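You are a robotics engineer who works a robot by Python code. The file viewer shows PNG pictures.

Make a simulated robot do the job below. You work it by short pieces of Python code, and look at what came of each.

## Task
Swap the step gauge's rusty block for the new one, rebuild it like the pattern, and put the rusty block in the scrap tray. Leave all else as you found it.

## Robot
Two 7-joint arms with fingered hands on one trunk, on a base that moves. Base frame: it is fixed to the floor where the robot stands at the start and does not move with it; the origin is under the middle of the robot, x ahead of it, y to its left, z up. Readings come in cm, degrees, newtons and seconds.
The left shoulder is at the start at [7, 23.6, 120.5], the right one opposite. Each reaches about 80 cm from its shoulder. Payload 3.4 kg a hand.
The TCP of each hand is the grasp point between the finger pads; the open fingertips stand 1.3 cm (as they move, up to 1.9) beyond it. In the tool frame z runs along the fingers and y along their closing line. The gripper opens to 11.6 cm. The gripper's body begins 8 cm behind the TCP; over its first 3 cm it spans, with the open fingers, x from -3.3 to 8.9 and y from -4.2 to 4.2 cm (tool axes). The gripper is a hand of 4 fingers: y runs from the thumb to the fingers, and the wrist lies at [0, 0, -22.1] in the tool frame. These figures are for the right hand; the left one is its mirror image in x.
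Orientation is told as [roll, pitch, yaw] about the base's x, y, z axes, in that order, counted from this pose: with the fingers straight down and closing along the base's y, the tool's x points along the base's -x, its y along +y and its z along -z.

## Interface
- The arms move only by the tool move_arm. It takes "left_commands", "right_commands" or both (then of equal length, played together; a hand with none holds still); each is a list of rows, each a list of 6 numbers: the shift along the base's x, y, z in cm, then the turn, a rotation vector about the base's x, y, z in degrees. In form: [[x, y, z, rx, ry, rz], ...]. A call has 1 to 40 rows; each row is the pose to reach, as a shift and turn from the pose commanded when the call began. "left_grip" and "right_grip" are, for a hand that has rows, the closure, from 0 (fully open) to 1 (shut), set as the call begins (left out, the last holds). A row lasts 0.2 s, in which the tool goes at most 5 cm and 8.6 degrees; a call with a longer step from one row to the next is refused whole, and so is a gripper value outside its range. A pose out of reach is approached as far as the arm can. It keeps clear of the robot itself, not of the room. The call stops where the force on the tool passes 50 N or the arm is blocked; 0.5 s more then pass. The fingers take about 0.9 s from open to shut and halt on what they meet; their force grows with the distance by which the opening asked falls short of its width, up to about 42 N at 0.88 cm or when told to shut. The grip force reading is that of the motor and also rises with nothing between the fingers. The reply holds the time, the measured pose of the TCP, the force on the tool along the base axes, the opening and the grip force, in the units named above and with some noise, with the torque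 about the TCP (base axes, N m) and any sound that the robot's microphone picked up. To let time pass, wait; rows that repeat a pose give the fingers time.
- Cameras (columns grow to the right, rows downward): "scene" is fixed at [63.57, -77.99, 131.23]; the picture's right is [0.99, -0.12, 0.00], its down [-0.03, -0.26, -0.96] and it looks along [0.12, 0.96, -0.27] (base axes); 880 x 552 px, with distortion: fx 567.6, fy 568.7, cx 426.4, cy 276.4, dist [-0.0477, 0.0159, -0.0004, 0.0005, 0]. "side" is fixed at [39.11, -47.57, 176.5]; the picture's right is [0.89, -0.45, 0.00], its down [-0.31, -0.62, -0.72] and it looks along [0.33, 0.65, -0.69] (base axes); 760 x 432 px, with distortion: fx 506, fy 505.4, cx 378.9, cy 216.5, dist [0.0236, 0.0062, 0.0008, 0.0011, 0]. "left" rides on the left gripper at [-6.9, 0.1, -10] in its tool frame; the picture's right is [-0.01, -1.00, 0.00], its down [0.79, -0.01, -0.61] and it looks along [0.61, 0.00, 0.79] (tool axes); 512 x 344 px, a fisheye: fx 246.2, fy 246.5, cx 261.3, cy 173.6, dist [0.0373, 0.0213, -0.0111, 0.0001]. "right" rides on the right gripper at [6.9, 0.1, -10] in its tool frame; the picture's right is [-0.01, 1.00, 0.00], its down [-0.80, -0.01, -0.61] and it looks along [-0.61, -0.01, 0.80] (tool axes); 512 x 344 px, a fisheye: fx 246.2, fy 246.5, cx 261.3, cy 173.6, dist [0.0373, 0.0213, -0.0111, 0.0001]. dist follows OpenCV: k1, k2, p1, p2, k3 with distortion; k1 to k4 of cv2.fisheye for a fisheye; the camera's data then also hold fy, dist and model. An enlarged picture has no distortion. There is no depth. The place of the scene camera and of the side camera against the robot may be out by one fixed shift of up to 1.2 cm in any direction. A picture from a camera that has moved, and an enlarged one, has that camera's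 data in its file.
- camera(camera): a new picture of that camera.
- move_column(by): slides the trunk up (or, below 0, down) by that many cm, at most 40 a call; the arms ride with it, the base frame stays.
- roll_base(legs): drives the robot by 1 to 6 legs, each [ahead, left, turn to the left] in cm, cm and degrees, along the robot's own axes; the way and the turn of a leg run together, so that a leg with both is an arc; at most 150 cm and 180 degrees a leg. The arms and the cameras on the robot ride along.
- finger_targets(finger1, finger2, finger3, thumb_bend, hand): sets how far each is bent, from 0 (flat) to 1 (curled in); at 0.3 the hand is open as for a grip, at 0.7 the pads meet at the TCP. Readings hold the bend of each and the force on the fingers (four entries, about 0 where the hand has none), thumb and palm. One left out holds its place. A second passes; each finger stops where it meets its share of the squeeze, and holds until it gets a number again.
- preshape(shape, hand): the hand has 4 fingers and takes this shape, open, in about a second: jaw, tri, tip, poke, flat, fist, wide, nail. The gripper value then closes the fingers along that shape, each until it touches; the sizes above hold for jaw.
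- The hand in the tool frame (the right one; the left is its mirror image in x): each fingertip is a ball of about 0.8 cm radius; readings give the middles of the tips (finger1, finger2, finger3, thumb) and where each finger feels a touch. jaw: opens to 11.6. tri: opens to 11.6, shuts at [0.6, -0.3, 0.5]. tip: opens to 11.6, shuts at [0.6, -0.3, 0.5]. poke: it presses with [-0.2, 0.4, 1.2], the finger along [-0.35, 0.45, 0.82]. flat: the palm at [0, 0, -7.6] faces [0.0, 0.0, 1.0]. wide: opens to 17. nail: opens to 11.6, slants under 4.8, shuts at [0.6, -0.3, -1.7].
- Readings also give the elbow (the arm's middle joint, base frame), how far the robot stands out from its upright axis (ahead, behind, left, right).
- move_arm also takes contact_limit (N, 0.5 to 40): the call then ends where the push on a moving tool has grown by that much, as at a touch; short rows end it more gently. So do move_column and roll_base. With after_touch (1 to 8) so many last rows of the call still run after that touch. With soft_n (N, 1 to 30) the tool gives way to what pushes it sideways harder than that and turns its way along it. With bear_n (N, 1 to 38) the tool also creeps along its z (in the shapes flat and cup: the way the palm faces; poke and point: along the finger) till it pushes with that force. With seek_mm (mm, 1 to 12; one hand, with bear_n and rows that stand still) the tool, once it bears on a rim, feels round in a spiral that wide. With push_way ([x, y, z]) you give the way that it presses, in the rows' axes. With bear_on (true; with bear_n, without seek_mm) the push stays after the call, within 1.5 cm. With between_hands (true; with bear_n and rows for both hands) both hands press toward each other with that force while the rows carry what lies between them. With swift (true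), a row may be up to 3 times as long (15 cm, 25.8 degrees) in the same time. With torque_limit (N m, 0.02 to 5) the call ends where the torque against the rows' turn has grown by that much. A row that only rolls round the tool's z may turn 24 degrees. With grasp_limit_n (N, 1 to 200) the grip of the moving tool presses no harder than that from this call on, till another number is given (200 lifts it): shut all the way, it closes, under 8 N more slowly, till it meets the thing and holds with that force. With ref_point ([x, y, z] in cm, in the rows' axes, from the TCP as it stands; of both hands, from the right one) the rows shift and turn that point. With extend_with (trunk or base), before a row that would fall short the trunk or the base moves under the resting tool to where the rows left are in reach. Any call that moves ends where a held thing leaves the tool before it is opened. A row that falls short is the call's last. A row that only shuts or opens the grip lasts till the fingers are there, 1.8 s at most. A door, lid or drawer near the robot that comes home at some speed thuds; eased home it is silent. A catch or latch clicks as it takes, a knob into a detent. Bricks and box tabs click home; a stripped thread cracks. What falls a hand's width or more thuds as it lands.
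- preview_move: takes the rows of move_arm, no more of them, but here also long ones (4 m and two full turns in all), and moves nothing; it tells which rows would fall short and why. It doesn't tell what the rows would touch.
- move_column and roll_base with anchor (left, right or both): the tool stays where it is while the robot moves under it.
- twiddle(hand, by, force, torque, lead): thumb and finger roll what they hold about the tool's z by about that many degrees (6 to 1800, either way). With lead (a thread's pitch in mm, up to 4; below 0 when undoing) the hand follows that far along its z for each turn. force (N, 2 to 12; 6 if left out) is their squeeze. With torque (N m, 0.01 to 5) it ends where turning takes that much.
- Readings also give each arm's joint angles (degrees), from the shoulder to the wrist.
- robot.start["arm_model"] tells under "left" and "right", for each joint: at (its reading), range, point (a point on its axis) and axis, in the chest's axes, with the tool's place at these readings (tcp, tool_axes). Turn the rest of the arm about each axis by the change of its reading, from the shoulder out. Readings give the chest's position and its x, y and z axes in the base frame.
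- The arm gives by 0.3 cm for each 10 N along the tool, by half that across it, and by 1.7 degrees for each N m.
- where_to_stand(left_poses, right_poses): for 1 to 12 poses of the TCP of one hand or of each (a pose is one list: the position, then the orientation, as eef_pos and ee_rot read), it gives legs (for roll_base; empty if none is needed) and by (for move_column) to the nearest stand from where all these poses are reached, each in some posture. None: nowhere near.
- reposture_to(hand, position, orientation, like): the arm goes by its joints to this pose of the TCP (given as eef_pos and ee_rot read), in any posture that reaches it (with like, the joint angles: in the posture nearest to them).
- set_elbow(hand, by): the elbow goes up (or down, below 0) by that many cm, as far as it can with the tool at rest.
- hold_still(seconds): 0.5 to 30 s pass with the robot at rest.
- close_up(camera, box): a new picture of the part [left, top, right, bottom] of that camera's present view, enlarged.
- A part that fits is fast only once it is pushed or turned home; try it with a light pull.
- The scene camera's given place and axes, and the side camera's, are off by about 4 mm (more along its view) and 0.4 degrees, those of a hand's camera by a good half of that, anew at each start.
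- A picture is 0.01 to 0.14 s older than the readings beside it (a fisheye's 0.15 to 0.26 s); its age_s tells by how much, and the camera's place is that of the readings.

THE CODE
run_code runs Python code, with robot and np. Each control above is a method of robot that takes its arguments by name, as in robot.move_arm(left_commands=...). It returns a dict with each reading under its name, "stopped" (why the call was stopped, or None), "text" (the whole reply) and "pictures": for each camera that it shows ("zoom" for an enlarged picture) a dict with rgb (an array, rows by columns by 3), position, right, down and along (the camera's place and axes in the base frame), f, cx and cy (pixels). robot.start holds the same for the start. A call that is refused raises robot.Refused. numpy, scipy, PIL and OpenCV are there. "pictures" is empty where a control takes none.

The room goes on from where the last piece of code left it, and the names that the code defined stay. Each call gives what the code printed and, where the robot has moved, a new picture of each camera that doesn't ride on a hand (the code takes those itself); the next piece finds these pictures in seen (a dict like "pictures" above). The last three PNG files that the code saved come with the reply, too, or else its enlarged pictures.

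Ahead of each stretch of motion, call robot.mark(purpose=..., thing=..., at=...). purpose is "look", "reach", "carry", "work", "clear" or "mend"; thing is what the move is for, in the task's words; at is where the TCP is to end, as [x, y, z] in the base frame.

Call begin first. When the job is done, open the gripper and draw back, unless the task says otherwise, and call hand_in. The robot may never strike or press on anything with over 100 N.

Request:
begin()

```text
The code runs in /workdir/runs/start0.
t: 0.0
left_eef_pos: [41.99, 36.12, 128.14]
left_ee_rot: [-0.2, 0.0, 0.0]
left_force: [0.5, -0.1, 0.8]
left_wrist_torque: [-0.02, 0.01, 0.03]
left_grip_width: 11.59
left_finger_force: 0.0
left_shape: jaw
left_bend: [0.3, 0.3, 0.3, 0.3]
left_finger forces: [0.0, 0.0, 0.1, 0.0, 0.0, 0.0]
left_fingertips: [[-1.85, 6.53, 0.52], [1.88, 6.67, 0.45], [1.88, -6.6, 0.59], [-1.87, -6.54, 0.53]]
left_joint angles: [-10.8, 136.7, 28.6, 81.7, 135.1, -105.0, 104.8]
left_elbow: [13.47, 41.53, 140.51]
right_eef_pos: [40.85, -5.67, 136.79]
right_ee_rot: [0.1, -0.1, 0.0]
right_force: [0.2, -0.1, -0.1]
right_wrist_torque: [0.02, 0.0, 0.02]
right_grip_width: 11.6
right_finger_force: 0.0
right_shape: jaw
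right_bend: [0.3, 0.3, 0.3, 0.3]
right_finger forces: [0.0, 0.1, 0.0, 0.0, 0.1, 0.0]
right_fingertips: [[1.91, 6.57, 0.47], [-1.86, 6.55, 0.53], [-1.88, -6.62, 0.49], [1.93, -6.63, 0.44]]
right_joint angles: [150.7, 6.8, -113.6, 54.1, 147.1, -115.1, -42.4]
right_elbow: [21.58, -24.0, 143.79]
trunk travel left (down, up): [-71.2, 22.8]
robot x, y, heading: [-0.12, 0.26, 0.1]
stands out: [51.6, 26.3, 48.9, 31.7]
chest position: [0.28, 0.06, 120.43]
chest axes: [[1.0, 0.0, -0.0022], [0.0, 1.0, -0.0011], [0.0022, 0.0011, 1.0]]
at 0 s; pictures: scene, side
```

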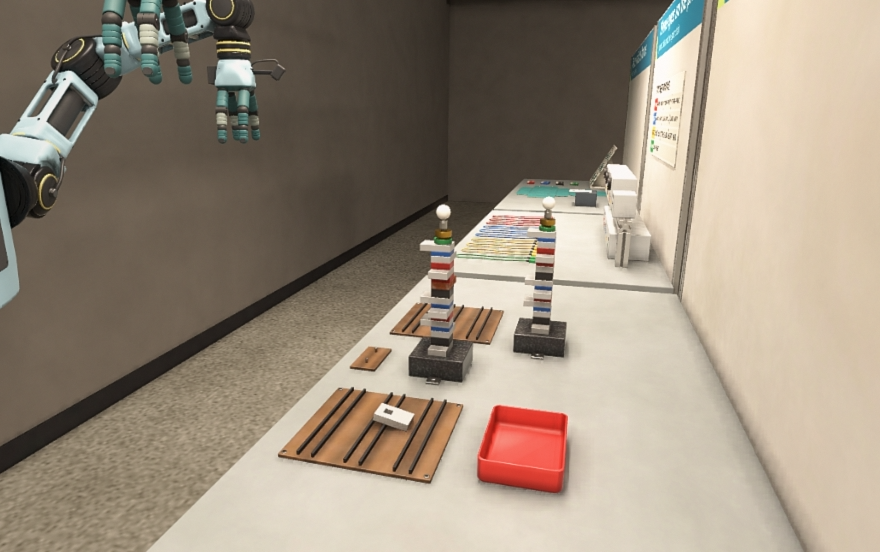

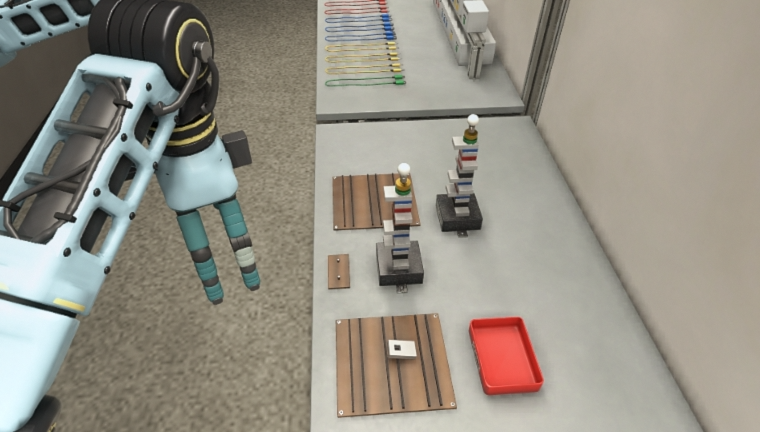

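```python
from PIL import Image
import cv2, os
print(robot.start.keys())
for k,v in robot.start['pictures'].items():
    print(k,{kk:vv for kk,vv in v.items() if kk!='rgb'})
def save(p,name):
    Image.fromarray(p['rgb'].astype(np.uint8)).save(name)
r=robot.close_up(camera='scene',box=[370,185,590,395])
p=r['pictures']['zoom']; print({kk:vv for kk,vv in p.items() if kk!='rgb'}, p['rgb'].shape)
save(p,'a.png')
r=robot.close_up(camera='side',box=[340,105,520,305])
p=r['pictures']['zoom']; print({kk:vv for kk,vv in p.items() if kk!='rgb'}, p['rgb'].shape)
save(p,'b.png')
print(robot.start['arm_model'])
```

```text
dict_keys(['stopped', 'text', 't', 'left_eef_pos', 'left_ee_rot', 'left_force', 'left_wrist_torque', 'left_grip_width', 'left_finger_force', 'left_shape', 'left_bend', 'left_finger forces', 'left_fingertips', 'left_joint angles', 'left_elbow', 'right_eef_pos', 'right_ee_rot', 'right_force', 'right_wrist_torque', 'right_grip_width', 'right_finger_force', 'right_shape', 'right_bend', 'right_finger forces', 'right_fingertips', 'right_joint angles', 'right_elbow', 'trunk travel left (down, up)', 'robot x, y, heading', 'stands out', 'chest position', 'chest axes', 'pictures', 'arm_model'])
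scene {'position': array([ 63.57, -77.99, 131.23]), 'right': array([ 0.9926, -0.1218,  0.    ]), 'down': array([-0.0325, -0.2648, -0.9638]), 'along': array([ 0.1173,  0.9566, -0.2668]), 'f': 567.6, 'cx': 426.4, 'cy': 276.4, 'fy': 568.7, 'dist': array([-0.0477,  0.0159, -0.0004,  0.0005,  0.    ]), 'model': 'radial', 'age_s': 0.038}
right {'position': array([ 33.82,  -5.55, 146.72]), 'right': array([ 0.0089,  1.    , -0.0011]), 'down': array([ 0.7956, -0.0064,  0.6057]), 'along': array([ 0.6057, -0.0063, -0.7957]), 'f': 246.2, 'cx': 261.3, 'cy': 173.6, 'fy': 246.5, 'dist': array([ 0.0373,  0.0213, -0.0111,  0.0001]), 'model': 'fisheye', 'age_s': 0.213}
left {'position': array([ 48.86,  36.15, 138.2 ]), 'right': array([ 0.0101, -1.    ,  0.0013]), 'down': array([-0.794 , -0.0072,  0.6079]), 'along': array([-0.6078, -0.0071, -0.794 ]), 'f': 246.2, 'cx': 261.3, 'cy': 173.6, 'fy': 246.5, 'dist': array([ 0.0373,  0.0213, -0.0111,  0.0001]), 'model': 'fisheye', 'age_s': 0.155}
side {'position': array([ 39.11, -47.57, 176.5 ]), 'right': array([ 0.8926, -0.4509,  0.    ]), 'down': array([-0.3114, -0.6164, -0.7233]), 'along': array([ 0.3261,  0.6456, -0.6906]), 'f': 506.0, 'cx': 378.9, 'cy': 216.5, 'fy': 505.4, 'dist': array([0.0236, 0.0062, 0.0008, 0.0011, 0.    ]), 'model': 'radial', 'age_s': 0.024}
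{'position': array([ 63.57, -77.99, 131.23]), 'right': array([ 0.9926, -0.1218,  0.    ]), 'down': array([-0.0325, -0.2648, -0.9638]), 'along': array([ 0.1173,  0.9566, -0.2668]), 'f': 1477.6, 'cx': 299.4, 'cy': 238.3, 'age_s': 0.038} (548, 880, 3)
{'position': array([ 39.11, -47.57, 176.5 ]), 'right': array([ 0.8926, -0.4509,  0.    ]), 'down': array([-0.3114, -0.6164, -0.7233]), 'along': array([ 0.3261,  0.6456, -0.6906]), 'f': 1098.3, 'cx': 269.4, 'cy': 242.0, 'age_s': 0.024} (434, 760, 3)
{'left': {'at': [-10.79, 136.7, 28.63, 81.73, 135.12, -104.97, 104.78], 'range': [[-66.0, 170.0], [-23.0, 147.0], [-147.0, 147.0], [2.0, 144.0], [-164.0, 164.0], [-115.0, 115.0], [-172.0, 172.0]], 'point': [[6.74, 16.79, 0.04], [6.74, 23.48, 0.05], [7.84, 29.1, 5.92], [13.07, 41.21, 20.09], [22.13, 40.9, 24.59], [41.39, 35.81, 29.99], [41.41, 35.82, 24.49]], 'axis': [[0.0, -1.0, -0.0011], [0.9827, 0.0002, -0.1851], [-0.1347, -0.685, -0.716], [0.3594, 0.6396, -0.6796], [-0.9332, 0.2467, -0.2614], [-0.255, -0.9669, -0.0022], [-0.0036, -0.0013, 1.0]], 'slides': [False, False, False, False, False, False, False], 'tcp': [41.47, 35.84, 7.85], 'tool_axes': [[-1.0, -0.0001, -0.0036], [-0.0001, 1.0, 0.0013], [0.0036, 0.0013, -1.0]]}, 'right': {'at': [150.67, 6.8, -113.55, 54.1, 147.14, -115.11, -42.42], 'range': [[-66.0, 170.0], [-23.0, 147.0], [-147.0, 147.0], [2.0, 144.0], [-164.0, 164.0], [-115.0, 115.0], [-172.0, 172.0]], 'point': [[6.74, -17.05, 0.01], [6.74, -23.74, 0.0], [10.71, -24.72, 7.11], [21.14, -24.39, 23.42], [27.51, -19.72, 29.75], [40.08, -5.94, 38.58], [40.11, -5.93, 33.08]], 'axis': [[0.0, -1.0, -0.0011], [0.8729, 0.0005, -0.4879], [0.4844, -0.1193, 0.8667], [-0.7771, 0.3962, 0.4889], [0.6095, 0.6675, 0.4278], [0.7379, -0.6749, 0.0018], [0.0039, 0.0016, -1.0]], 'slides': [False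, False, False, False, False, False, False], 'tcp': [40.17, -5.91, 16.44], 'tool_axes': [[-1.0, 0.0005, -0.0039], [0.0005, 1.0, 0.0016], [0.0039, 0.0016, -1.0]]}}
at 0 s; pictures: a.png, b.png
```

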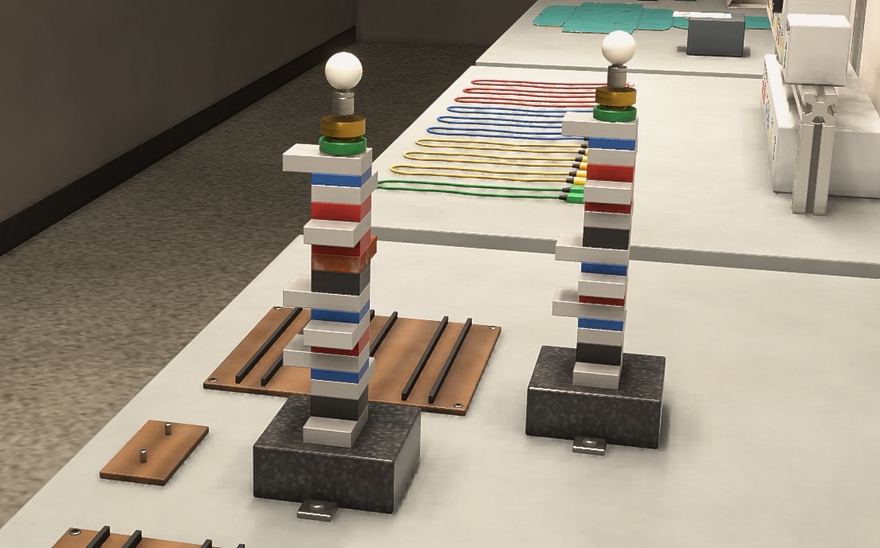

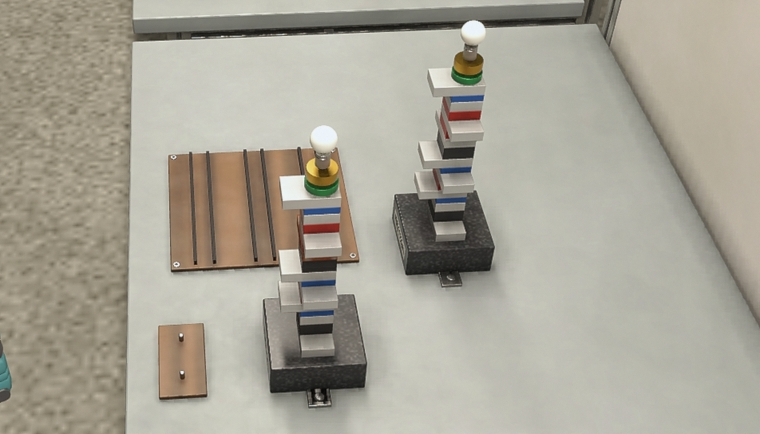

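```python
Z={}
def zoom(cam,box,name):
    r=robot.close_up(camera=cam,box=box)
    p=r['pictures']['zoom']; Z[name]=p
    print(name,{kk:vv for kk,vv in p.items() if kk in('f','cx','cy')}, p['rgb'].shape)
    save(p,name+'.png'); return p
zoom('scene',[380,195,510,285],'s_top')
zoom('scene',[380,265,510,355],'s_mid')
zoom('scene',[480,190,610,280],'p_top')
```

```text
s_top {'f': 3459.8, 'cx': 326.4, 'cy': 496.1} (548, 880, 3)
s_mid {'f': 3459.8, 'cx': 326.4, 'cy': 69.3} (548, 880, 3)
p_top {'f': 3446.7, 'cx': -283.2, 'cy': 526.5} (548, 880, 3)
at 0 s; pictures: s_top.png, s_mid.png, p_top.png
```

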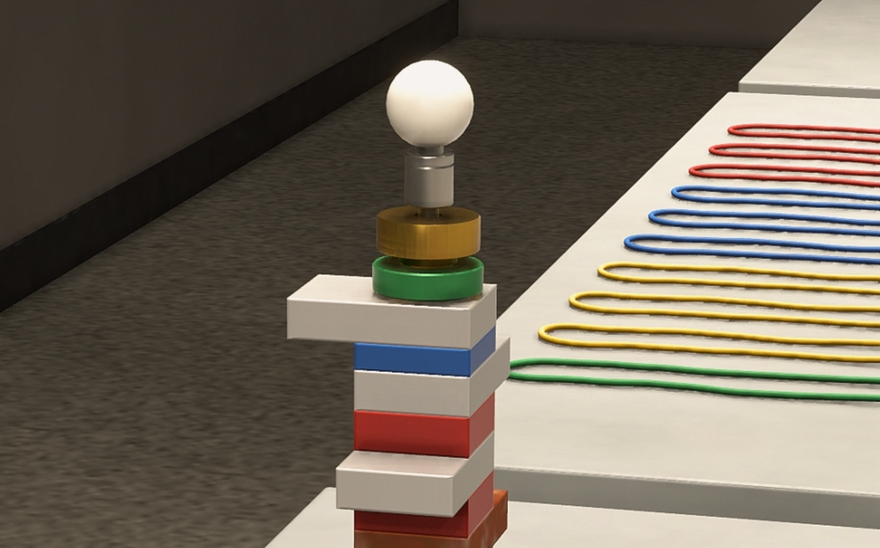

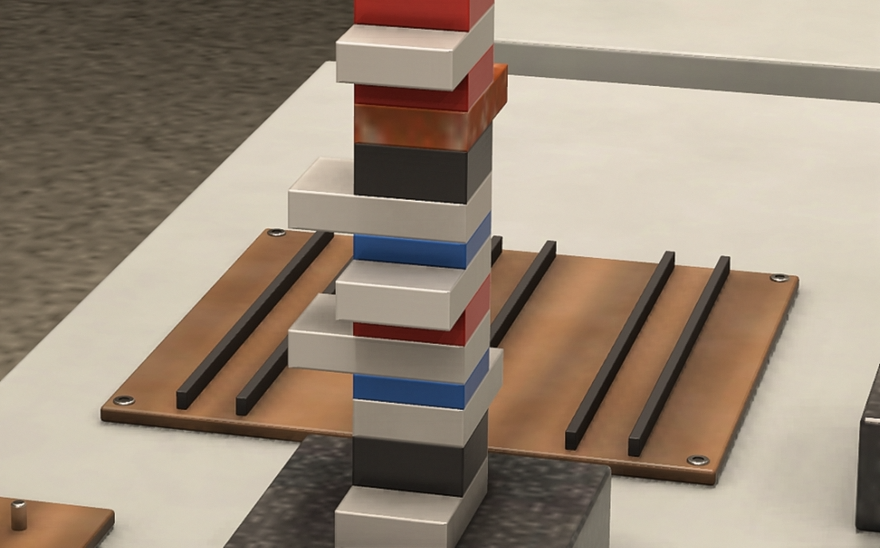

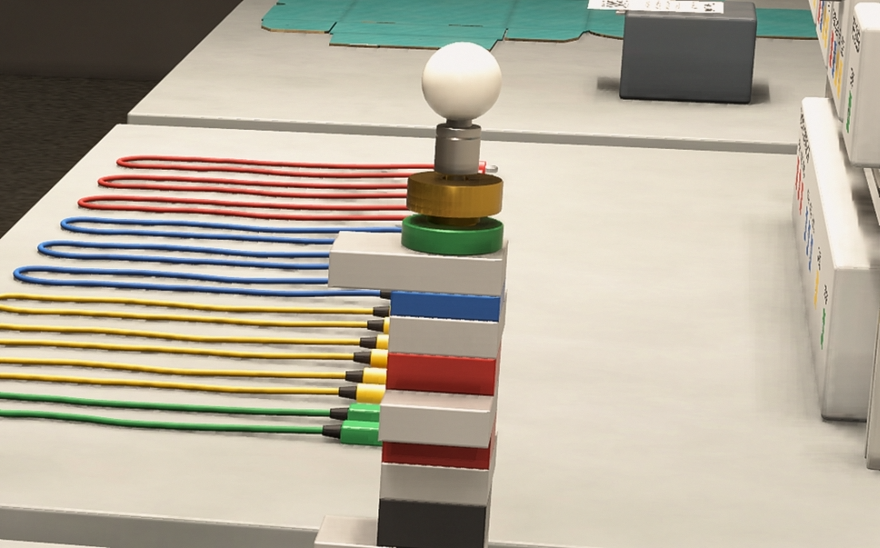

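```python
zoom('scene',[480,260,610,350],'p_mid')
zoom('scene',[330,380,470,470],'s_new')
zoom('scene',[340,320,480,400],'s_peg')
```

```text
p_mid {'f': 3446.7, 'cx': -283.2, 'cy': 99.7} (548, 880, 3)
s_new {'f': 3417.6, 'cx': 600.4, 'cy': -623.8} (548, 880, 3)
s_peg {'f': 3555.7, 'cx': 543.1, 'cy': -250.4} (548, 880, 3)
at 0 s; pictures: p_mid.png, s_new.png, s_peg.png
```

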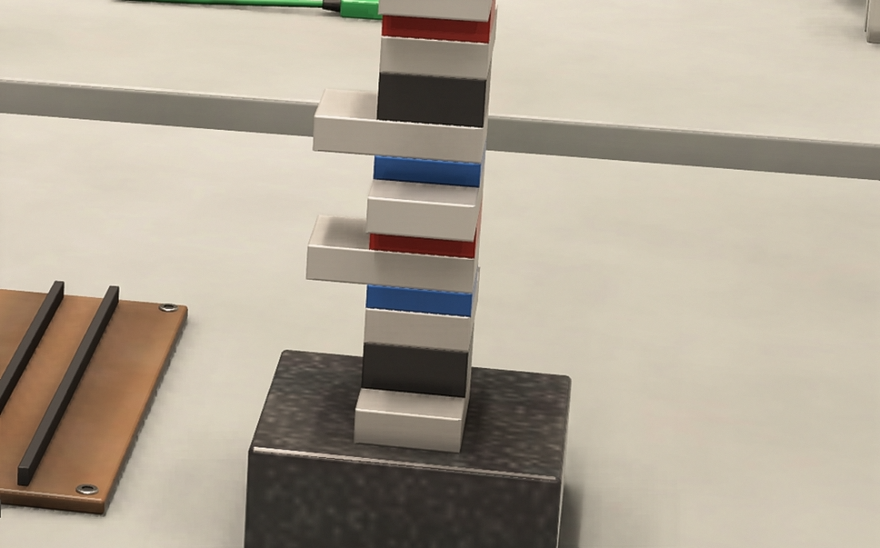

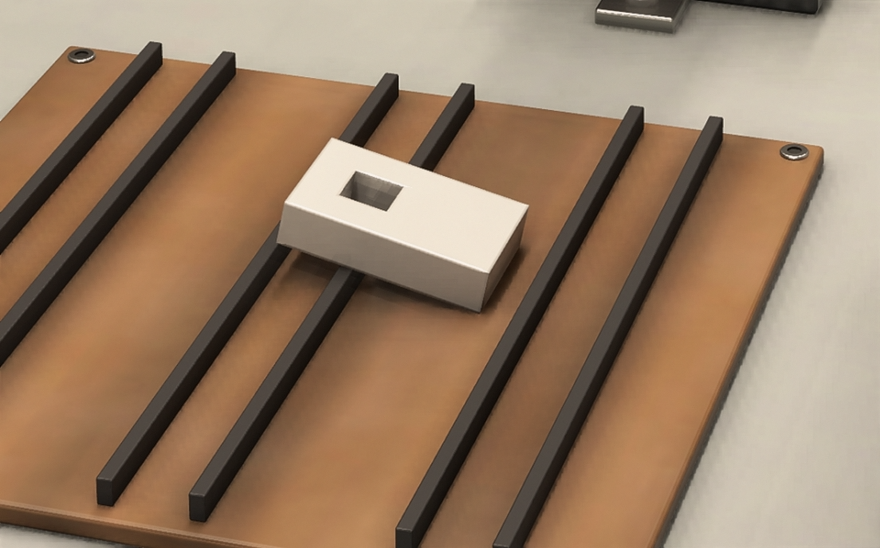

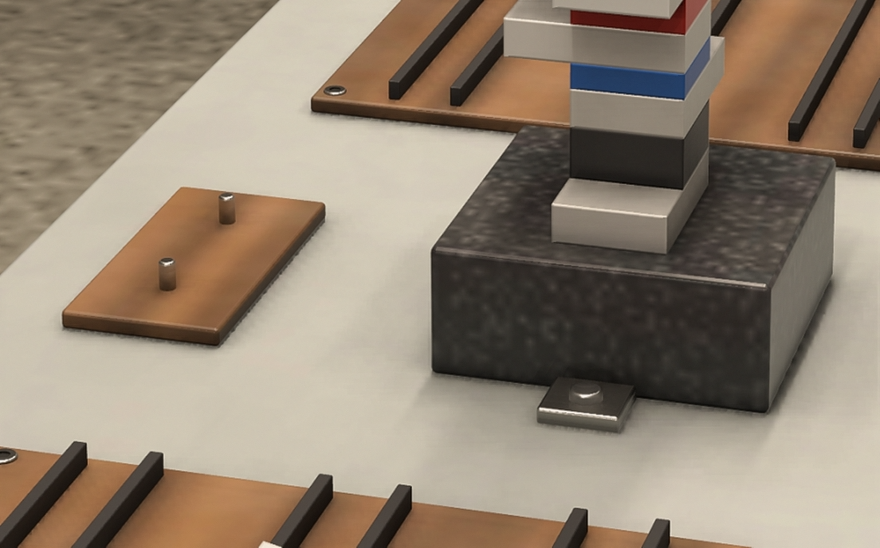

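```python
zoom('side',[345,155,471,227],'d_top')
zoom('side',[345,205,471,297],'d_mid')
zoom('side',[410,108,536,180],'dp_top')
```

```text
d_top {'f': 3050.0, 'cx': 204.9, 'cy': 371.0} (434, 760, 3)
d_mid {'f': 2387.5, 'cx': 242.9, 'cy': 54.3} (434, 760, 3)
dp_top {'f': 3050.0, 'cx': -185.5, 'cy': 654.0} (434, 760, 3)
at 0 s; pictures: d_top.png, d_mid.png, dp_top.png
```

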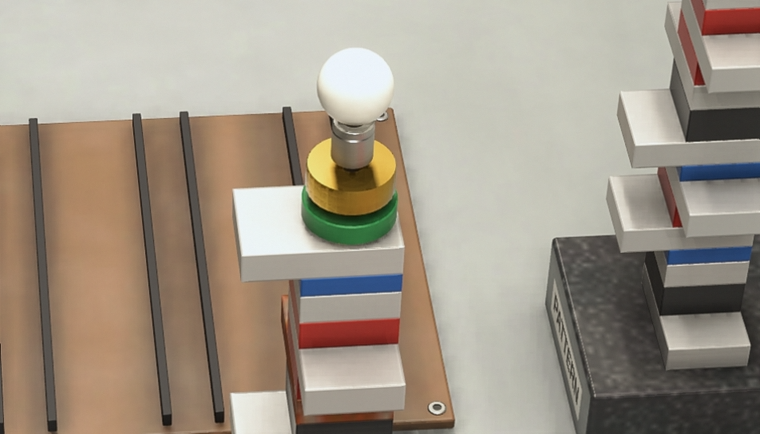

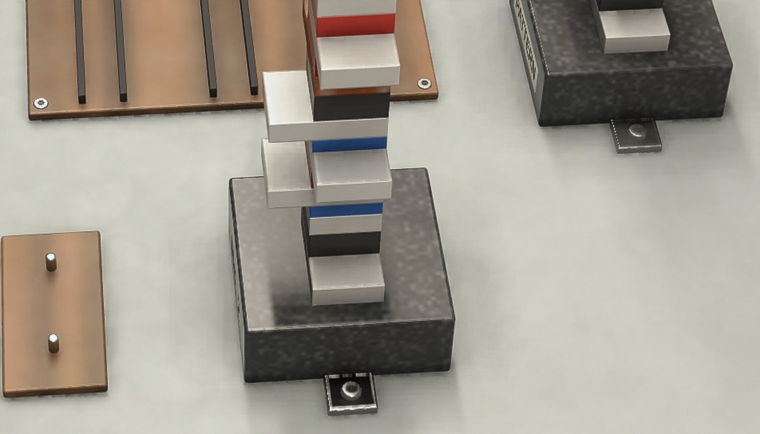

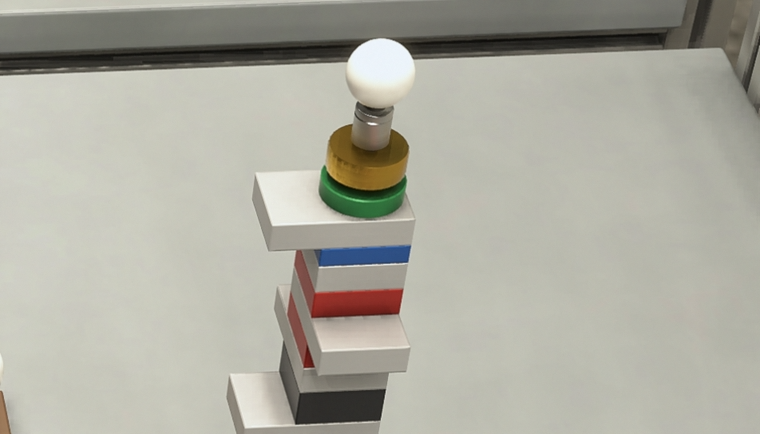

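```python
for c in ['left','right']:
    r=robot.camera(camera=c); p=r['pictures'][c]; Z[c+'0']=p
    Image.fromarray(p['rgb'].astype(np.uint8)).resize((1024,688),Image.LANCZOS).save(c+'.png')
print(r['text'])
```

```text
taken
at 0 s; pictures: left.png, right.png
```

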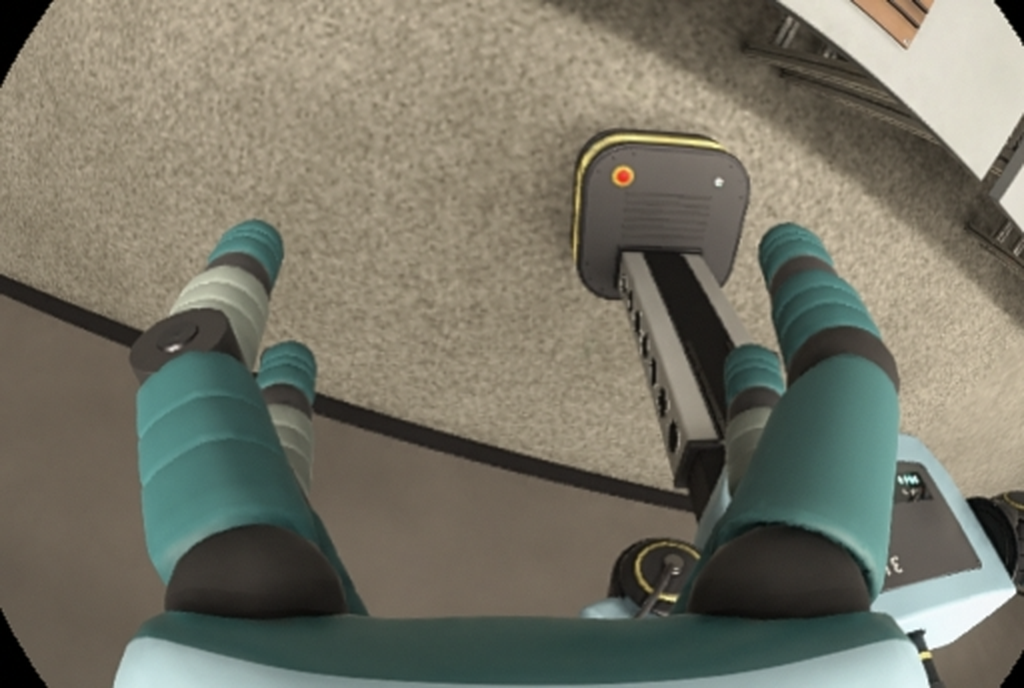

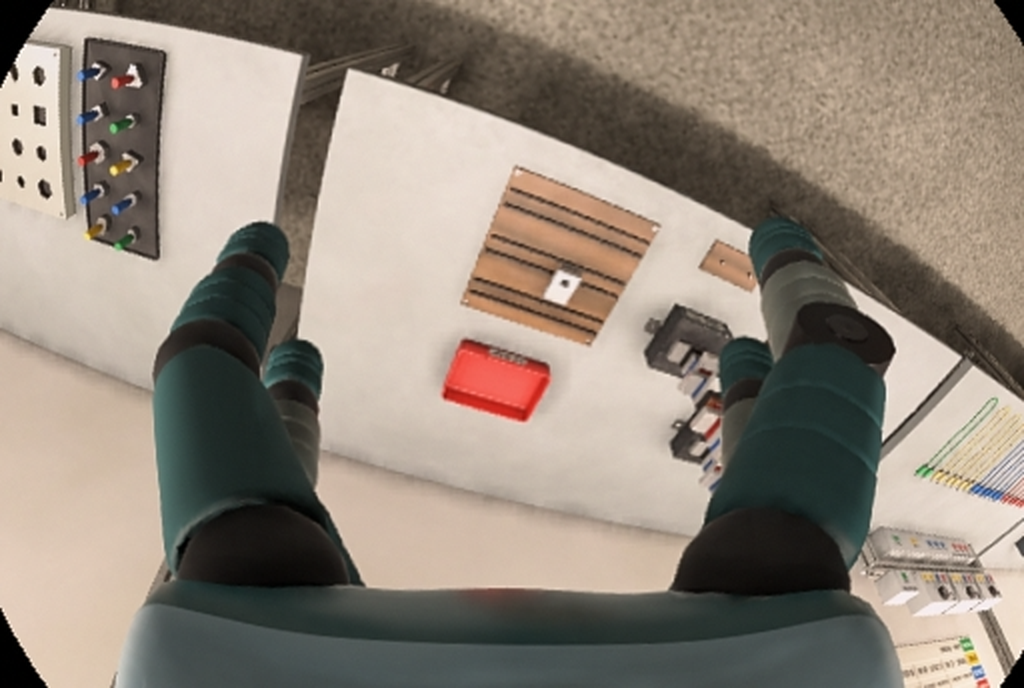

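```python
zoom('right',[215,70,345,220],'r_tray')
zoom('right',[305,110,405,250],'r_gauge')
zoom('side',[320,300,560,425],'d_tray')
```

```text
r_tray {'f': 779.9, 'cx': 189.1, 'cy': 358.4} (512, 512, 3)
r_gauge {'f': 789.6, 'cx': -79.3, 'cy': 231.0} (512, 512, 3)
d_tray {'f': 1608.9, 'cx': 187.0, 'cy': -245.3} (434, 760, 3)
at 0 s; pictures: r_tray.png, r_gauge.png, d_tray.png
```

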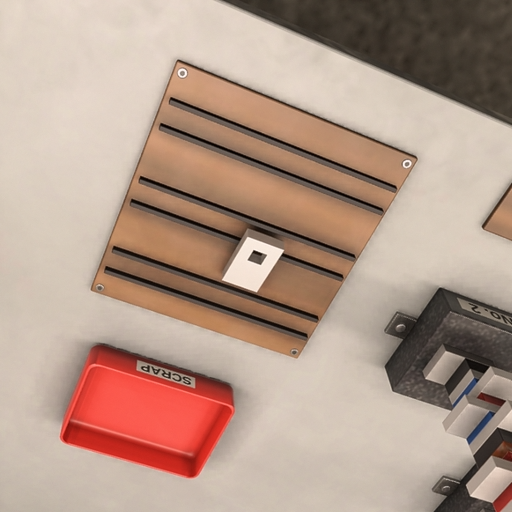

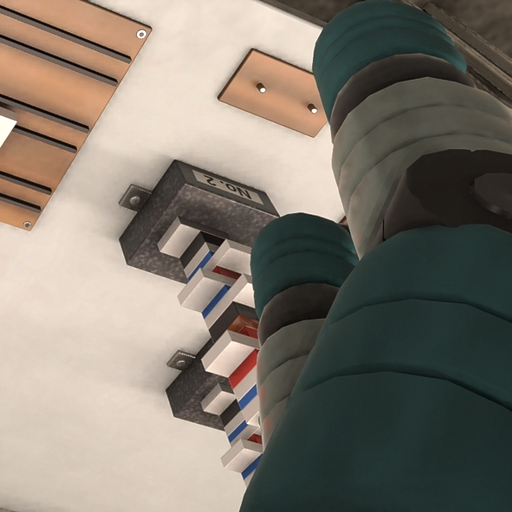

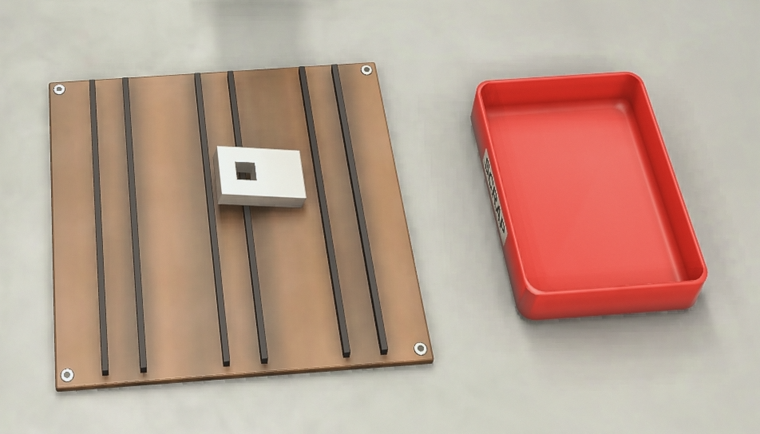

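```python
def ray(p,u,v):
    f=p['f']; fy=p.get('fy',f)
    m=p.get('model')
    if m=='radial':
        K=np.array([[f,0,p['cx']],[0,fy,p['cy']],[0,0,1]])
        x,y=cv2.undistortPoints(np.array([[[u,v]]],float),K,np.array(p['dist'],float))[0,0]
    elif m=='fisheye':
        K=np.array([[f,0,p['cx']],[0,fy,p['cy']],[0,0,1]])
        x,y=cv2.fisheye.undistortPoints(np.array([[[u,v]]],float),K,np.array(p['dist'],float))[0,0]
    else:
        x=(u-p['cx'])/f; y=(v-p['cy'])/fy
    d=p['right']*x+p['down']*y+p['along']
    return np.array(p['position'],float), d/np.linalg.norm(d)
def proj(p,X):
    X=np.atleast_2d(np.array(X,float))-p['position']
    c=np.stack([X@p['right'],X@p['down'],X@p['along']],1)
    f=p['f']; fy=p.get('fy',f); m=p.get('model')
    K=np.array([[f,0,p['cx']],[0,fy,p['cy']],[0,0,1]])
    if m=='radial':
        return cv2.projectPoints(c,np.zeros(3),np.zeros(3),K,np.array(p['dist'],float))[0][:,0]
    if m=='fisheye':
        return cv2.fisheye.projectPoints(c[None],np.zeros(3),np.zeros(3),K,np.array(p['dist'],float))[0][0]
    return np.stack([c[:,0]/c[:,2]*f+p['cx'],c[:,1]/c[:,2]*fy+p['cy']],1)
def tri(*obs):
    A=np.zeros((3,3));b=np.zeros(3);rs=[]
    for n,u,v in obs:
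        o,d=ray(Z[n] if isinstance(n,str) else n,u,v); M=np.eye(3)-np.outer(d,d);A+=M;b+=M@o;rs.append((o,d))
    X=np.linalg.solve(A,b)
    return X.round(2),[round(float(np.linalg.norm(np.cross(X-o,d))),2) for o,d in rs]
def onz(n,u,v,z):
    o,d=ray(Z[n] if isinstance(n,str) else n,u,v); return (o+d*(z-o[2])/d[2]).round(2)
np.set_printoptions(suppress=True,precision=3,linewidth=160)
print('ball',tri(('s_top',430,103),('d_top',355.5,86)))
print('pball',tri(('p_top',461.5,82),('dp_top',380,73)))
print('newA',tri(('s_new',332,138),('d_tray',217,146),('r_tray',247,236)))
print('newB',tri(('s_new',528,206),('d_tray',300,151)))
print('newC',tri(('s_new',488,273),('d_tray',305,198)))
print('newD',tri(('s_new',284,203),('d_tray',219,194)))
print('screw',tri(('s_new',81,55),('d_tray',59,89),('r_tray',407,163)))
print('screw2',tri(('s_new',794,151),('d_tray',366,70),('r_tray',294,352)))
print('peg1',tri(('s_peg',167,261),('d_mid',54,338),('r_gauge',262,90)))
print('peg2',tri(('s_peg',227,196),('d_mid',51,257),('r_gauge',313,110)))
zoom('side',[370,330,434,367],'d_new')
zoom('right',[262,124,302,164],'r_new')
zoom('scene',[415,200,475,255],'s_ball')
```

```text
ball (array([ 78.31,  19.04, 115.63]), [0.16, 0.16])
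pball (array([100.12,  27.44, 115.55]), [0.2, 0.2])
newA (array([65.55, -0.21, 90.01]), [0.77, 1.11, 1.32])
newB (array([71.14, -0.29, 87.69]), [0.12, 0.12])
newC (array([69.82, -3.29, 87.59]), [0.15, 0.15])
newD (array([64.9 , -1.18, 88.66]), [0.18, 0.18])
screw (array([59.63, 11.77, 86.6 ]), [0.06, 0.21, 0.15])
screw2 (array([78.8 ,  3.98, 86.46]), [0.1, 0.28, 0.19])
peg1 (array([64.32, 22.29, 87.53]), [0.09, 0.21, 0.13])
peg2 (array([66.26, 27.08, 87.54]), [0.14, 0.21, 0.08])
d_new {'f': 5961.1, 'cx': 109.0, 'cy': -1335.9} (434, 760, 3)
r_new {'f': 1910.0, 'cx': 91.6, 'cy': 489.1} (512, 512, 3)
s_ball {'f': 5664.0, 'cx': 254.1, 'cy': 761.8} (548, 880, 3)
at 0 s; pictures: d_new.png, r_new.png, s_ball.png
```

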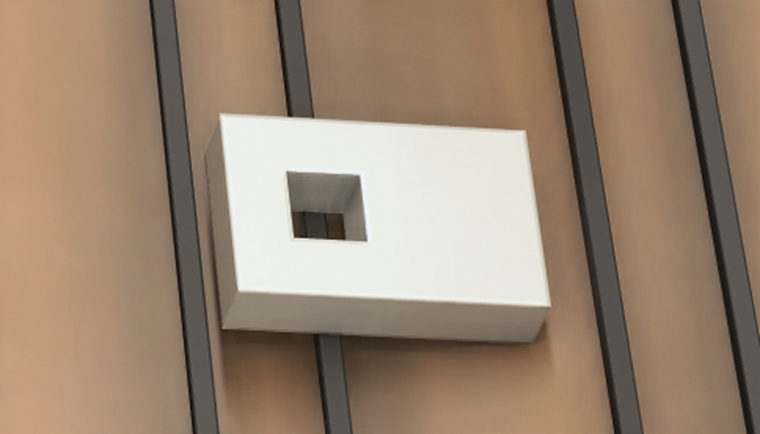

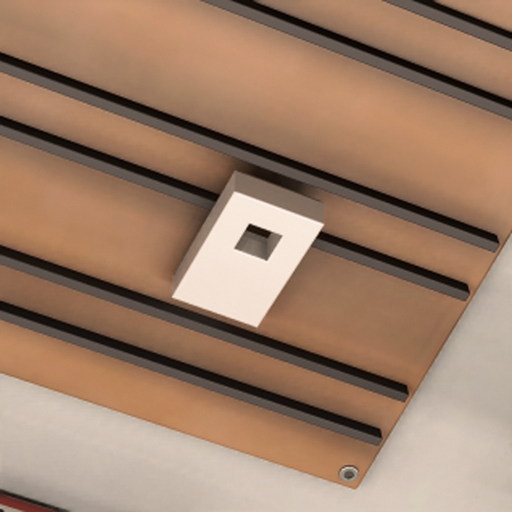

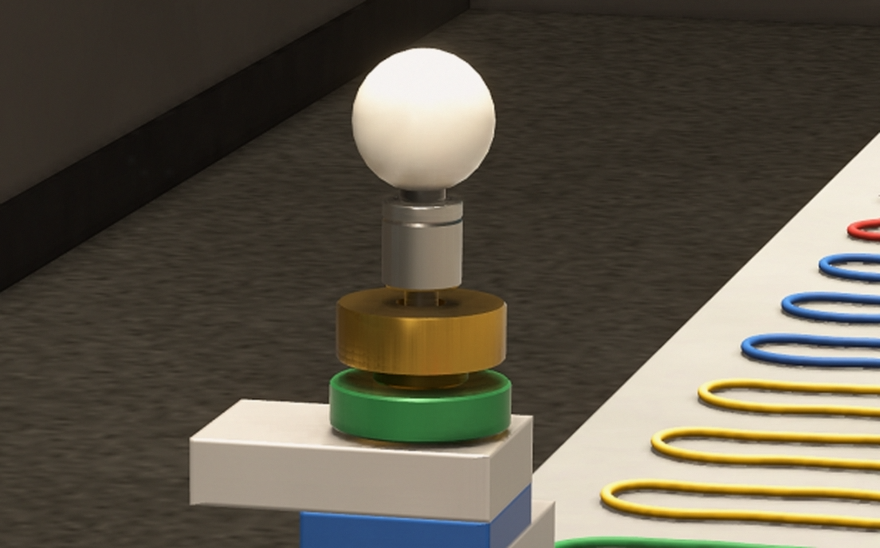

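```python
Z['scene0']=robot.start['pictures']['scene'];Z['side0']=robot.start['pictures']['side']
print('A',tri(('s_new',332,138),('d_new',220,114),('r_new',324,223)))
print('B',tri(('s_new',528,206),('d_new',526,130),('r_new',257,327)))
print('C',tri(('s_new',488,273),('d_new',551,306),('r_new',172,297)))
print('D',tri(('s_new',284,203),('d_new',238,291),('r_new',234,192)))
print('Cb',tri(('s_new',481,311),('d_new',533,342)))
print('Db',tri(('s_new',278,243),('d_new',222,328),('r_new',235,171)))
for a,b,c in [((356,171),(286,171),(282,235)),((404,186),(361,175),(268,260)),((388,211),(368,241),(234,248)),((338,196),(292,238),(249,223))]:
    print('hole',tri(('s_new',*a),('d_new',*b),('r_new',*c)))
G=np.array([78.31,19.04,0]); ang=np.radians(-22.1)
U=np.array([np.cos(ang),np.sin(ang),0]);V=np.array([-np.sin(ang),np.cos(ang),0]);W=np.array([0,0,1.])
def uv(X): X=np.array(X,float);return np.array([(X-G)@U,(X-G)@V,X[2]]).round(2)
def xyz(u,v,z): return G+U*u+V*v+W*z
print('rail far ends')
for a,b in [((156,42),(92,81)),((229,52),(125,79)),((392,74),(197,74)),((468,84),(230,72)),((637,107),(302,68)),((716,117),(334,66))]:
    X,e=tri(('s_new',*a),('d_tray',*b));print(uv(X),e)
print('near ends')
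for a,b in [((104,480),(226,363)),((197,495),(264,360)),((404,530),(346,354))]:
    X,e=tri(('s_new',*a),('d_tray',*b));print(uv(X),e)
print('board corner',uv(tri(('s_new',823,147),('d_tray',374,63))[0]))
print('base corners',uv(tri(('s_peg',433,250),('d_mid',247,330))[0]),uv(tri(('s_peg',768,287),('d_mid',454,317))[0]),uv(tri(('s_peg',834,158),('d_mid',427,168))[0]),uv(tri(('s_peg',433,372),('d_mid',246,381))[0]),uv(tri(('s_peg',768,411),('d_mid',450,370))[0]))
print('pegs',uv([64.32,22.29,87.53]),uv([66.26,27.08,87.54]))
print('edge',[uv(onz('side0',*q,85.6)) for q in [(310,430),(313,250),(316,125)]],[uv(onz('scene0',*q,85.6)) for q in [(147,551),(425,277)]])
print('tray',[uv(tri(('scene0',*a),('side0',*b))[0]) for a,b in [((495,407),(470,321)),((568,415),(522,318)),((563,472),(543,384)),((478,459),(487,389))]])
print('far board',[uv(onz('s_mid',*q,87.0)) for q in [(182,392),(243,398),(571,432),(635,439),(669,252),(724,257),(550,241)]])
print('pattern',uv([100.12,27.44,115.55]))
print('new',[uv(q) for q in [[71.14,-0.29,87.69],[69.82,-3.29,87.59],[64.9,-1.18,88.66]]])
```

```text
A (array([66.35,  2.  , 88.71]), [0.07, 0.24, 0.17])
B (array([71.25, -0.03, 87.57]), [0.03, 0.23, 0.2])
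C (array([69.95, -3.16, 87.55]), [0.03, 0.24, 0.21])
D (array([65.06, -1.16, 88.71]), [0.02, 0.24, 0.22])
Cb (array([69.64, -3.25, 86.54]), [0.15, 0.15])
Db (array([64.86, -1.05, 87.55]), [0.03, 0.25, 0.23])
hole (array([66.91,  0.6 , 88.5 ]), [0.05, 0.23, 0.18])
hole (array([68.09,  0.17, 88.2 ]), [0.07, 0.25, 0.19])
hole (array([67.6 , -1.03, 88.2 ]), [0.07, 0.24, 0.18])
hole (array([66.41, -0.57, 88.48]), [0.03, 0.24, 0.21])
rail far ends
[-12.31 -13.91  87.34] [0.17, 0.17]
[-10.12 -13.92  87.31] [0.17, 0.17]
[ -5.32 -13.87  87.25] [0.17, 0.17]
[ -3.11 -13.89  87.25] [0.18, 0.18]
[  1.72 -13.97  87.24] [0.18, 0.18]
[  3.89 -13.95  87.22] [0.2, 0.2]
near ends
[ -5.4  -33.84  87.11] [0.15, 0.15]
[ -3.19 -33.82  87.11] [0.16, 0.16]
[  1.62 -33.83  87.06] [0.17, 0.17]
board corner [  6.75 -13.39  86.43]
base corners [-5.07 -4.65 89.92] [ 4.74 -4.61 89.88] [ 4.8   4.99 90.01] [-5.11 -4.6  86.06] [ 4.8  -4.72 86.1 ]
pegs [-14.18  -2.25  87.53] [-14.19   2.92  87.54]
edge [array([-20.38, -35.99,  85.6 ]), array([-20.4 ,   7.96,  85.6 ]), array([-20.09,  62.49,  85.6 ])] [array([-20.34, -54.11,  85.6 ]), array([-20.35,  62.93,  85.6 ])]
tray [array([ 12.51, -17.51,  88.92]), array([ 23.32, -17.77,  89.19]), array([ 23.1, -32.2,  89. ]), array([ 12.45, -32.53,  89.29])]
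far board [array([-12.5,  15.6,  87. ]), array([-10.22,  15.59,  87.  ]), array([ 1.72, 15.4 , 87.  ]), array([ 3.99, 15.33, 87.  ]), array([ 1.7 , 35.79, 87.  ]), array([ 3.93, 35.75, 87.  ]), array([-3.21, 35.92, 87.  ])]
pattern [ 17.05  15.99 115.55]
new [array([  0.63, -20.61,  87.69]), array([  0.53, -23.88,  87.59]), array([ -4.82, -23.78,  88.66])]
at 0 s; pictures: none, as the robot has not moved
```

```python
from scipy.spatial.transform import Rotation as Rot
from scipy.optimize import least_squares
AM=robot.start['arm_model']['right']
def fk(q,AM=AM):
    R=np.eye(3);t=np.zeros(3);pts=[]
    for i in range(7):
        a=np.array(AM['axis'][i]);a=a/np.linalg.norm(a);p=np.array(AM['point'][i])
        pts.append(R@p+t)
        Ri=Rot.from_rotvec(a*np.radians(q[i]-AM['at'][i])).as_matrix()
        t=R@(p-Ri@p)+t;R=R@Ri
    return R@np.array(AM['tcp'])+t, R@np.array(AM['tool_axes']).T, np.array(pts)
R0=np.diag([-1.,1,-1])
def rpy2R(r): return Rot.from_euler('xyz',r,degrees=True).as_matrix()@R0
def R2rpy(R): return Rot.from_matrix(R@R0.T).as_euler('xyz',degrees=True)
p,R,pts=fk(AM['at']);print(p,R2rpy(R),np.linalg.norm(pts[3]-pts[1]),np.linalg.norm(pts[5]-pts[3]))
def Rz(a): return Rot.from_euler('z',a,degrees=True).as_matrix()
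def Rax(ax,a): return Rot.from_rotvec(np.array(ax)/np.linalg.norm(ax)*np.radians(a)).as_matrix()
YAW=-22.1
Rv=rpy2R([0,0,YAW]); Ru=rpy2R([0,0,YAW-90])
def P(u,v,z,R): return list(xyz(u,v,z).round(2))+list(R2rpy(R).round(1))
poses=[P(0,0,122,Rv),P(0,0,116,Ru),P(0,0,107,Ru),P(0,1,103,Rax(U,-30)@Ru),P(0,0,103,Rax(V,-35)@Rv),P(-14.2,2.9,88,Rv),P(-11.2,-30,88,Ru),P(2.8,-30,88,Ru),P(2.8,-16,88,Ru),P(-2,-22,88,Rv),P(17,-25,89,Rax(V,-30)@Rv)]
r=robot.where_to_stand(right_poses=poses);print(r['text'])
print(robot.start['text'][-400:])
```

```text
[40.17 -5.91 16.44] [ 0.092 -0.223 -0.029] 27.500525449525508 30.47870896215914
legs: [[37.5, 30.0, 0.0]]
by: 10.0
86, 6.55, 0.53], [-1.88, -6.62, 0.49], [1.93, -6.63, 0.44]]
right_joint angles: [150.7, 6.8, -113.6, 54.1, 147.1, -115.1, -42.4]
right_elbow: [21.58, -24.0, 143.79]
trunk travel left (down, up): [-71.2, 22.8]
robot x, y, heading: [-0.12, 0.26, 0.1]
stands out: [51.6, 26.3, 48.9, 31.7]
chest position: [0.28, 0.06, 120.43]
chest axes: [[1.0, 0.0, -0.0022], [0.0, 1.0, -0.0011], [0.0022, 0.0011, 1.0]]
at 0 s; pictures: scene, side
```

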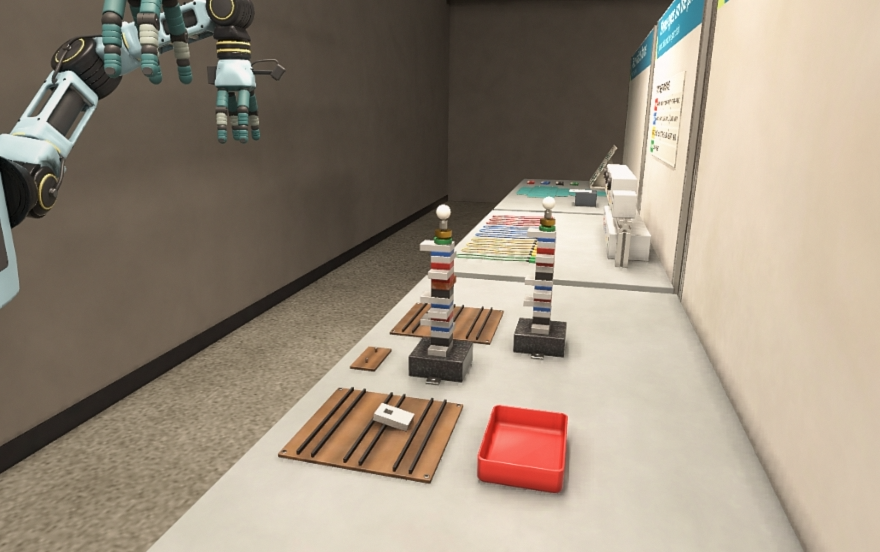

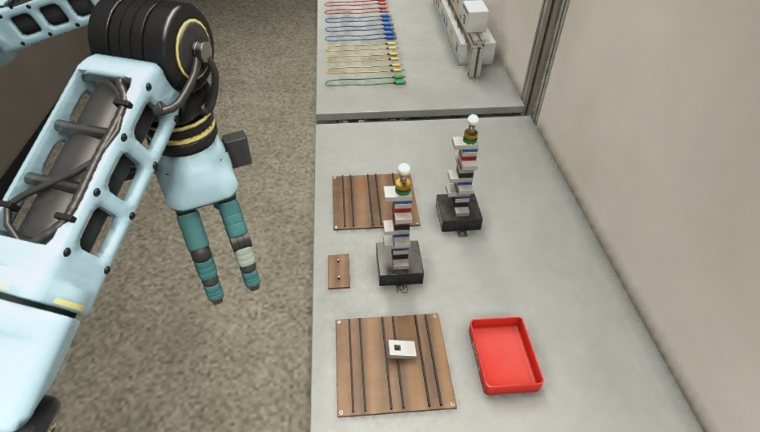

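```python
for z in (0,15,30):
    print(z,[onz('left0',a/2,b/2,z)[:2] for a,b in [(660,132),(575,210),(748,200),(610,297)]])
RNG=np.array(AM['range'])
def ik(pos,R,chest,head,q0,w=0.02):
    Rc=Rz(head); pl=Rc.T@(np.array(pos)-chest); Rl=Rc.T@R
    mid=RNG.mean(1);half=(RNG[:,1]-RNG[:,0])/2
    def f(q):
        p,Rr,_=fk(q)
        return np.r_[p-pl,Rot.from_matrix(Rr@Rl.T).as_rotvec()*30,0.3*((q-mid)/half)**3,0.0005*(q-q0)]
    s=least_squares(f,np.clip(q0,RNG[:,0]+.1,RNG[:,1]-.1),bounds=(RNG[:,0],RNG[:,1]))
    return s.x,np.linalg.norm(s.fun[:6]),Rc@fk(s.x)[2][3]+chest
for ur,vr,zc in [(-48,5,132),(-48,0,130)]:
    ch=xyz(ur,vr,zc);print('stand',ch)
    q=np.array([100,30,-90,70,120,-80,-40.])
    for ps in poses:
        qq,e,el=ik(ps[:3],rpy2R(ps[3:]),ch,YAW,q)
        print(uv(ps[:3]),np.round(ps[3:]),qq.round(0),round(e,2),uv(el))
```

```text
0 [array([19.68, -3.03]), array([-5.38, 19.82]), array([  1.12, -34.4 ]), array([-35.72,   6.12])]
15 [array([22.85,  1.22]), array([ 0.5 , 21.59]), array([  6.3 , -26.75]), array([-26.54,   9.38])]
30 [array([26.01,  5.48]), array([ 6.39, 23.37]), array([ 11.48, -19.09]), array([-17.36,  12.64])]
stand [ 35.718  41.731 132.   ]
[  0.   0. 122.] [  0.   0. -22.] [112.  20. -98.  83. 111. -93. -28.] 0.0 [-16.45 -25.54 141.72]
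[  0.   0. 116.] [   0.    0. -112.] [105.  22. -98.  87. 104. -88.  64.] 0.0 [-15.58 -26.2  138.41]
[  0.   0. 107.] [   0.    0. -112.] [ 92.  22. -98.  88.  92. -83.  66.] 0.0 [-14.86 -26.4  132.59]
[  0.   1. 103.] [   0.  -30. -112.] [  89.   -5. -110.   62.   87. -100.   67.] 0.0 [-14.31 -13.42 130.82]
[  0.   0. 103.] [  0. -35. -22.] [ 76.  30. -97. 115.  38. -82.   2.] 0.0 [-16.88 -29.83 125.78]
[-14.2   2.9  88. ] [  0.   0. -22.] [ 58.  22. -98. 102.  56. -79.  -5.] 0.0 [-18.98 -26.23 117.74]
[-11.2 -30.   88. ] [   0.    0. -112.] [ 36.  73. -70. 107.  65. -65.  37.] 0.0 [-34.28 -44.15 124.14]
[  2.8 -30.   88. ] [   0.    0. -112.] [ 55.  49. -76.  70.  73. -70.  21.] 0.0 [-24.55 -37.7  121.18]
[  2.8 -16.   88. ] [   0.    0. -112.] [ 59.  36. -83.  75.  68. -73.  41.] 0.0 [-20.74 -32.63 120.08]
[ -2. -22.  88.] [  0.   0. -22.] [ 54.  51. -81.  90.  67. -71. -50.] 0.0 [-25.36 -38.29 121.  ]
[ 17. -25.  89.] [ -0. -30. -22.] [ 51.  35. -65.  58.  49. -46. -63.] 0.0 [-22.03 -32.35 117.82]
stand [ 33.837  37.099 130.   ]
[  0.   0. 122.] [  0.   0. -22.] [113.  10. -96.  74. 112. -95. -27.] 0.0 [-15.94 -25.73 140.55]
[  0.   0. 116.] [   0.    0. -112.] [106.  12. -97.  79. 106. -90.  66.] 0.0 [-14.93 -26.57 137.4 ]
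[  0.   0. 107.] [   0.    0. -112.] [ 94.  13. -97.  81.  95. -85.  68.] 0.0 [-14.01 -26.96 131.74]
[  0.   1. 103.] [   0.  -30. -112.] [  87.  -17. -105.   47.   85. -105.   63.] 0.01 [-15.91 -13.25 128.15]
[  0.   0. 103.] [  0. -35. -22.] [  85.   19. -101.  109.   46.  -82.    7.] 0.0 [-14.61 -29.84 127.07]
[-14.2   2.9  88. ] [  0.   0. -22.] [ 63.  12. -99.  96.  61. -79.  -1.] 0.0 [-17.15 -26.63 117.11]
[-11.2 -30.   88. ] [   0.    0. -112.] [ 43.  70. -75. 113.  63. -70.  46.] 0.0 [-32.51 -48.46 121.72]
[  2.8 -30.   88. ] [   0.    0. -112.] [ 59.  48. -80.  77.  73. -73.  30.] 0.0 [-23.4  -42.08 119.97]
[  2.8 -16.   88. ] [   0.    0. -112.] [ 63.  31. -86.  76.  70. -75.  47.] 0.0 [-18.96 -35.45 118.97]
[ -2. -22.  88.] [  0.   0. -22.] [ 59.  47. -85.  93.  68. -74. -42.] 0.0 [-23.24 -41.71 119.59]
[ 17. -25.  89.] [ -0. -30. -22.] [ 53.  33. -67.  64.  45. -52. -55.] 0.0 [-21.18 -36.42 116.14]
at 0 s; pictures: none, as the robot has not moved
```

```python
tgt=xyz(-49,5,0)[:2]; th=np.radians(YAW)
leg=(Rz(-YAW/2)[:2,:2]@tgt)/(np.sin(th/2)/(th/2))
print(tgt,leg)
robot.mark(purpose='reach',thing="step gauge's ball",at=[70.6,21.4,146.8])
r=robot.roll_base(legs=[[float(leg[0]),float(leg[1]),YAW]])
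print(r['stopped'],r['robot x, y, heading'],r['right_eef_pos'])
r=robot.move_column(by=10)
r=robot.preshape(shape='tip',hand='right')
print(r['text'])
def cam(c,name,show=False):
    r=robot.camera(camera=c); p=r['pictures'][c]; Z[name]=p
    if show:
        h,w=p['rgb'].shape[:2]; k=2 if w<600 else 1
        Image.fromarray(p['rgb'].astype(np.uint8)).resize((w*k,h*k),Image.LANCZOS).save(name+'.png')
    return r
rr=cam('right','r1',True); print(rr.keys())
```

```text
[34.791 42.108] [26.238 48.294]
None [34.24, 41.67, -21.4] [70.19, 21.89, 136.86]
t: 6.6
left_eef_pos: [86.65, 60.23, 137.98]
left_ee_rot: [-0.1, 0.1, -21.3]
left_force: [0.2, 0.5, 0.5]
left_wrist_torque: [0.01, -0.01, 0.0]
left_grip_width: 11.59
left_finger_force: 0.1
left_shape: jaw
left_bend: [0.3, 0.3, 0.3, 0.3]
left_finger forces: [0.0, 0.0, 0.1, 0.0, 0.1, 0.0]
left_fingertips: [[-1.85, 6.53, 0.52], [1.88, 6.67, 0.45], [1.88, -6.6, 0.59], [-1.87, -6.54, 0.53]]
left_joint angles: [-10.8, 136.7, 28.6, 81.8, 135.2, -104.9, 104.8]
left_elbow: [62.08, 75.66, 150.67]
right_eef_pos: [70.2, 21.92, 146.83]
right_ee_rot: [-0.1, 0.1, -21.5]
right_force: [-0.1, -0.2, 0.0]
right_wrist_torque: [-0.04, 0.0, 0.0]
right_grip_width: 11.6
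right_finger_force: 0.0
right_shape: tip
right_bend: [0.3, 0.3, 0.3, 0.3]
right_finger forces: [0.0, 0.0, 0.0, 0.1, 0.1, 0.0]
right_fingertips: [[1.91, 6.57, 0.47], [-1.86, 6.55, 0.53], [-1.88, -6.62, 0.49], [1.93, -6.63, 0.44]]
right_joint angles: [150.7, 6.7, -113.6, 54.0, 147.2, -115.2, -42.5]
right_elbow: [45.23, 11.48, 153.88]
trunk travel left (down, up): [-81.2, 12.8]
robot x, y, heading: [34.24, 41.67, -21.4]
stands out: [51.6, 26.3, 48.9, 31.7]
chest position: [34.73, 42.18, 130.57]
chest axes: [[0.9309, -0.3653, -0.0023], [0.3653, 0.9309, -0.0011], [0.0025, 0.0002, 1.0]]
dict_keys(['stopped', 'text', 'taken', 'pictures'])
at 7 s; pictures: scene, side, r1.png
```

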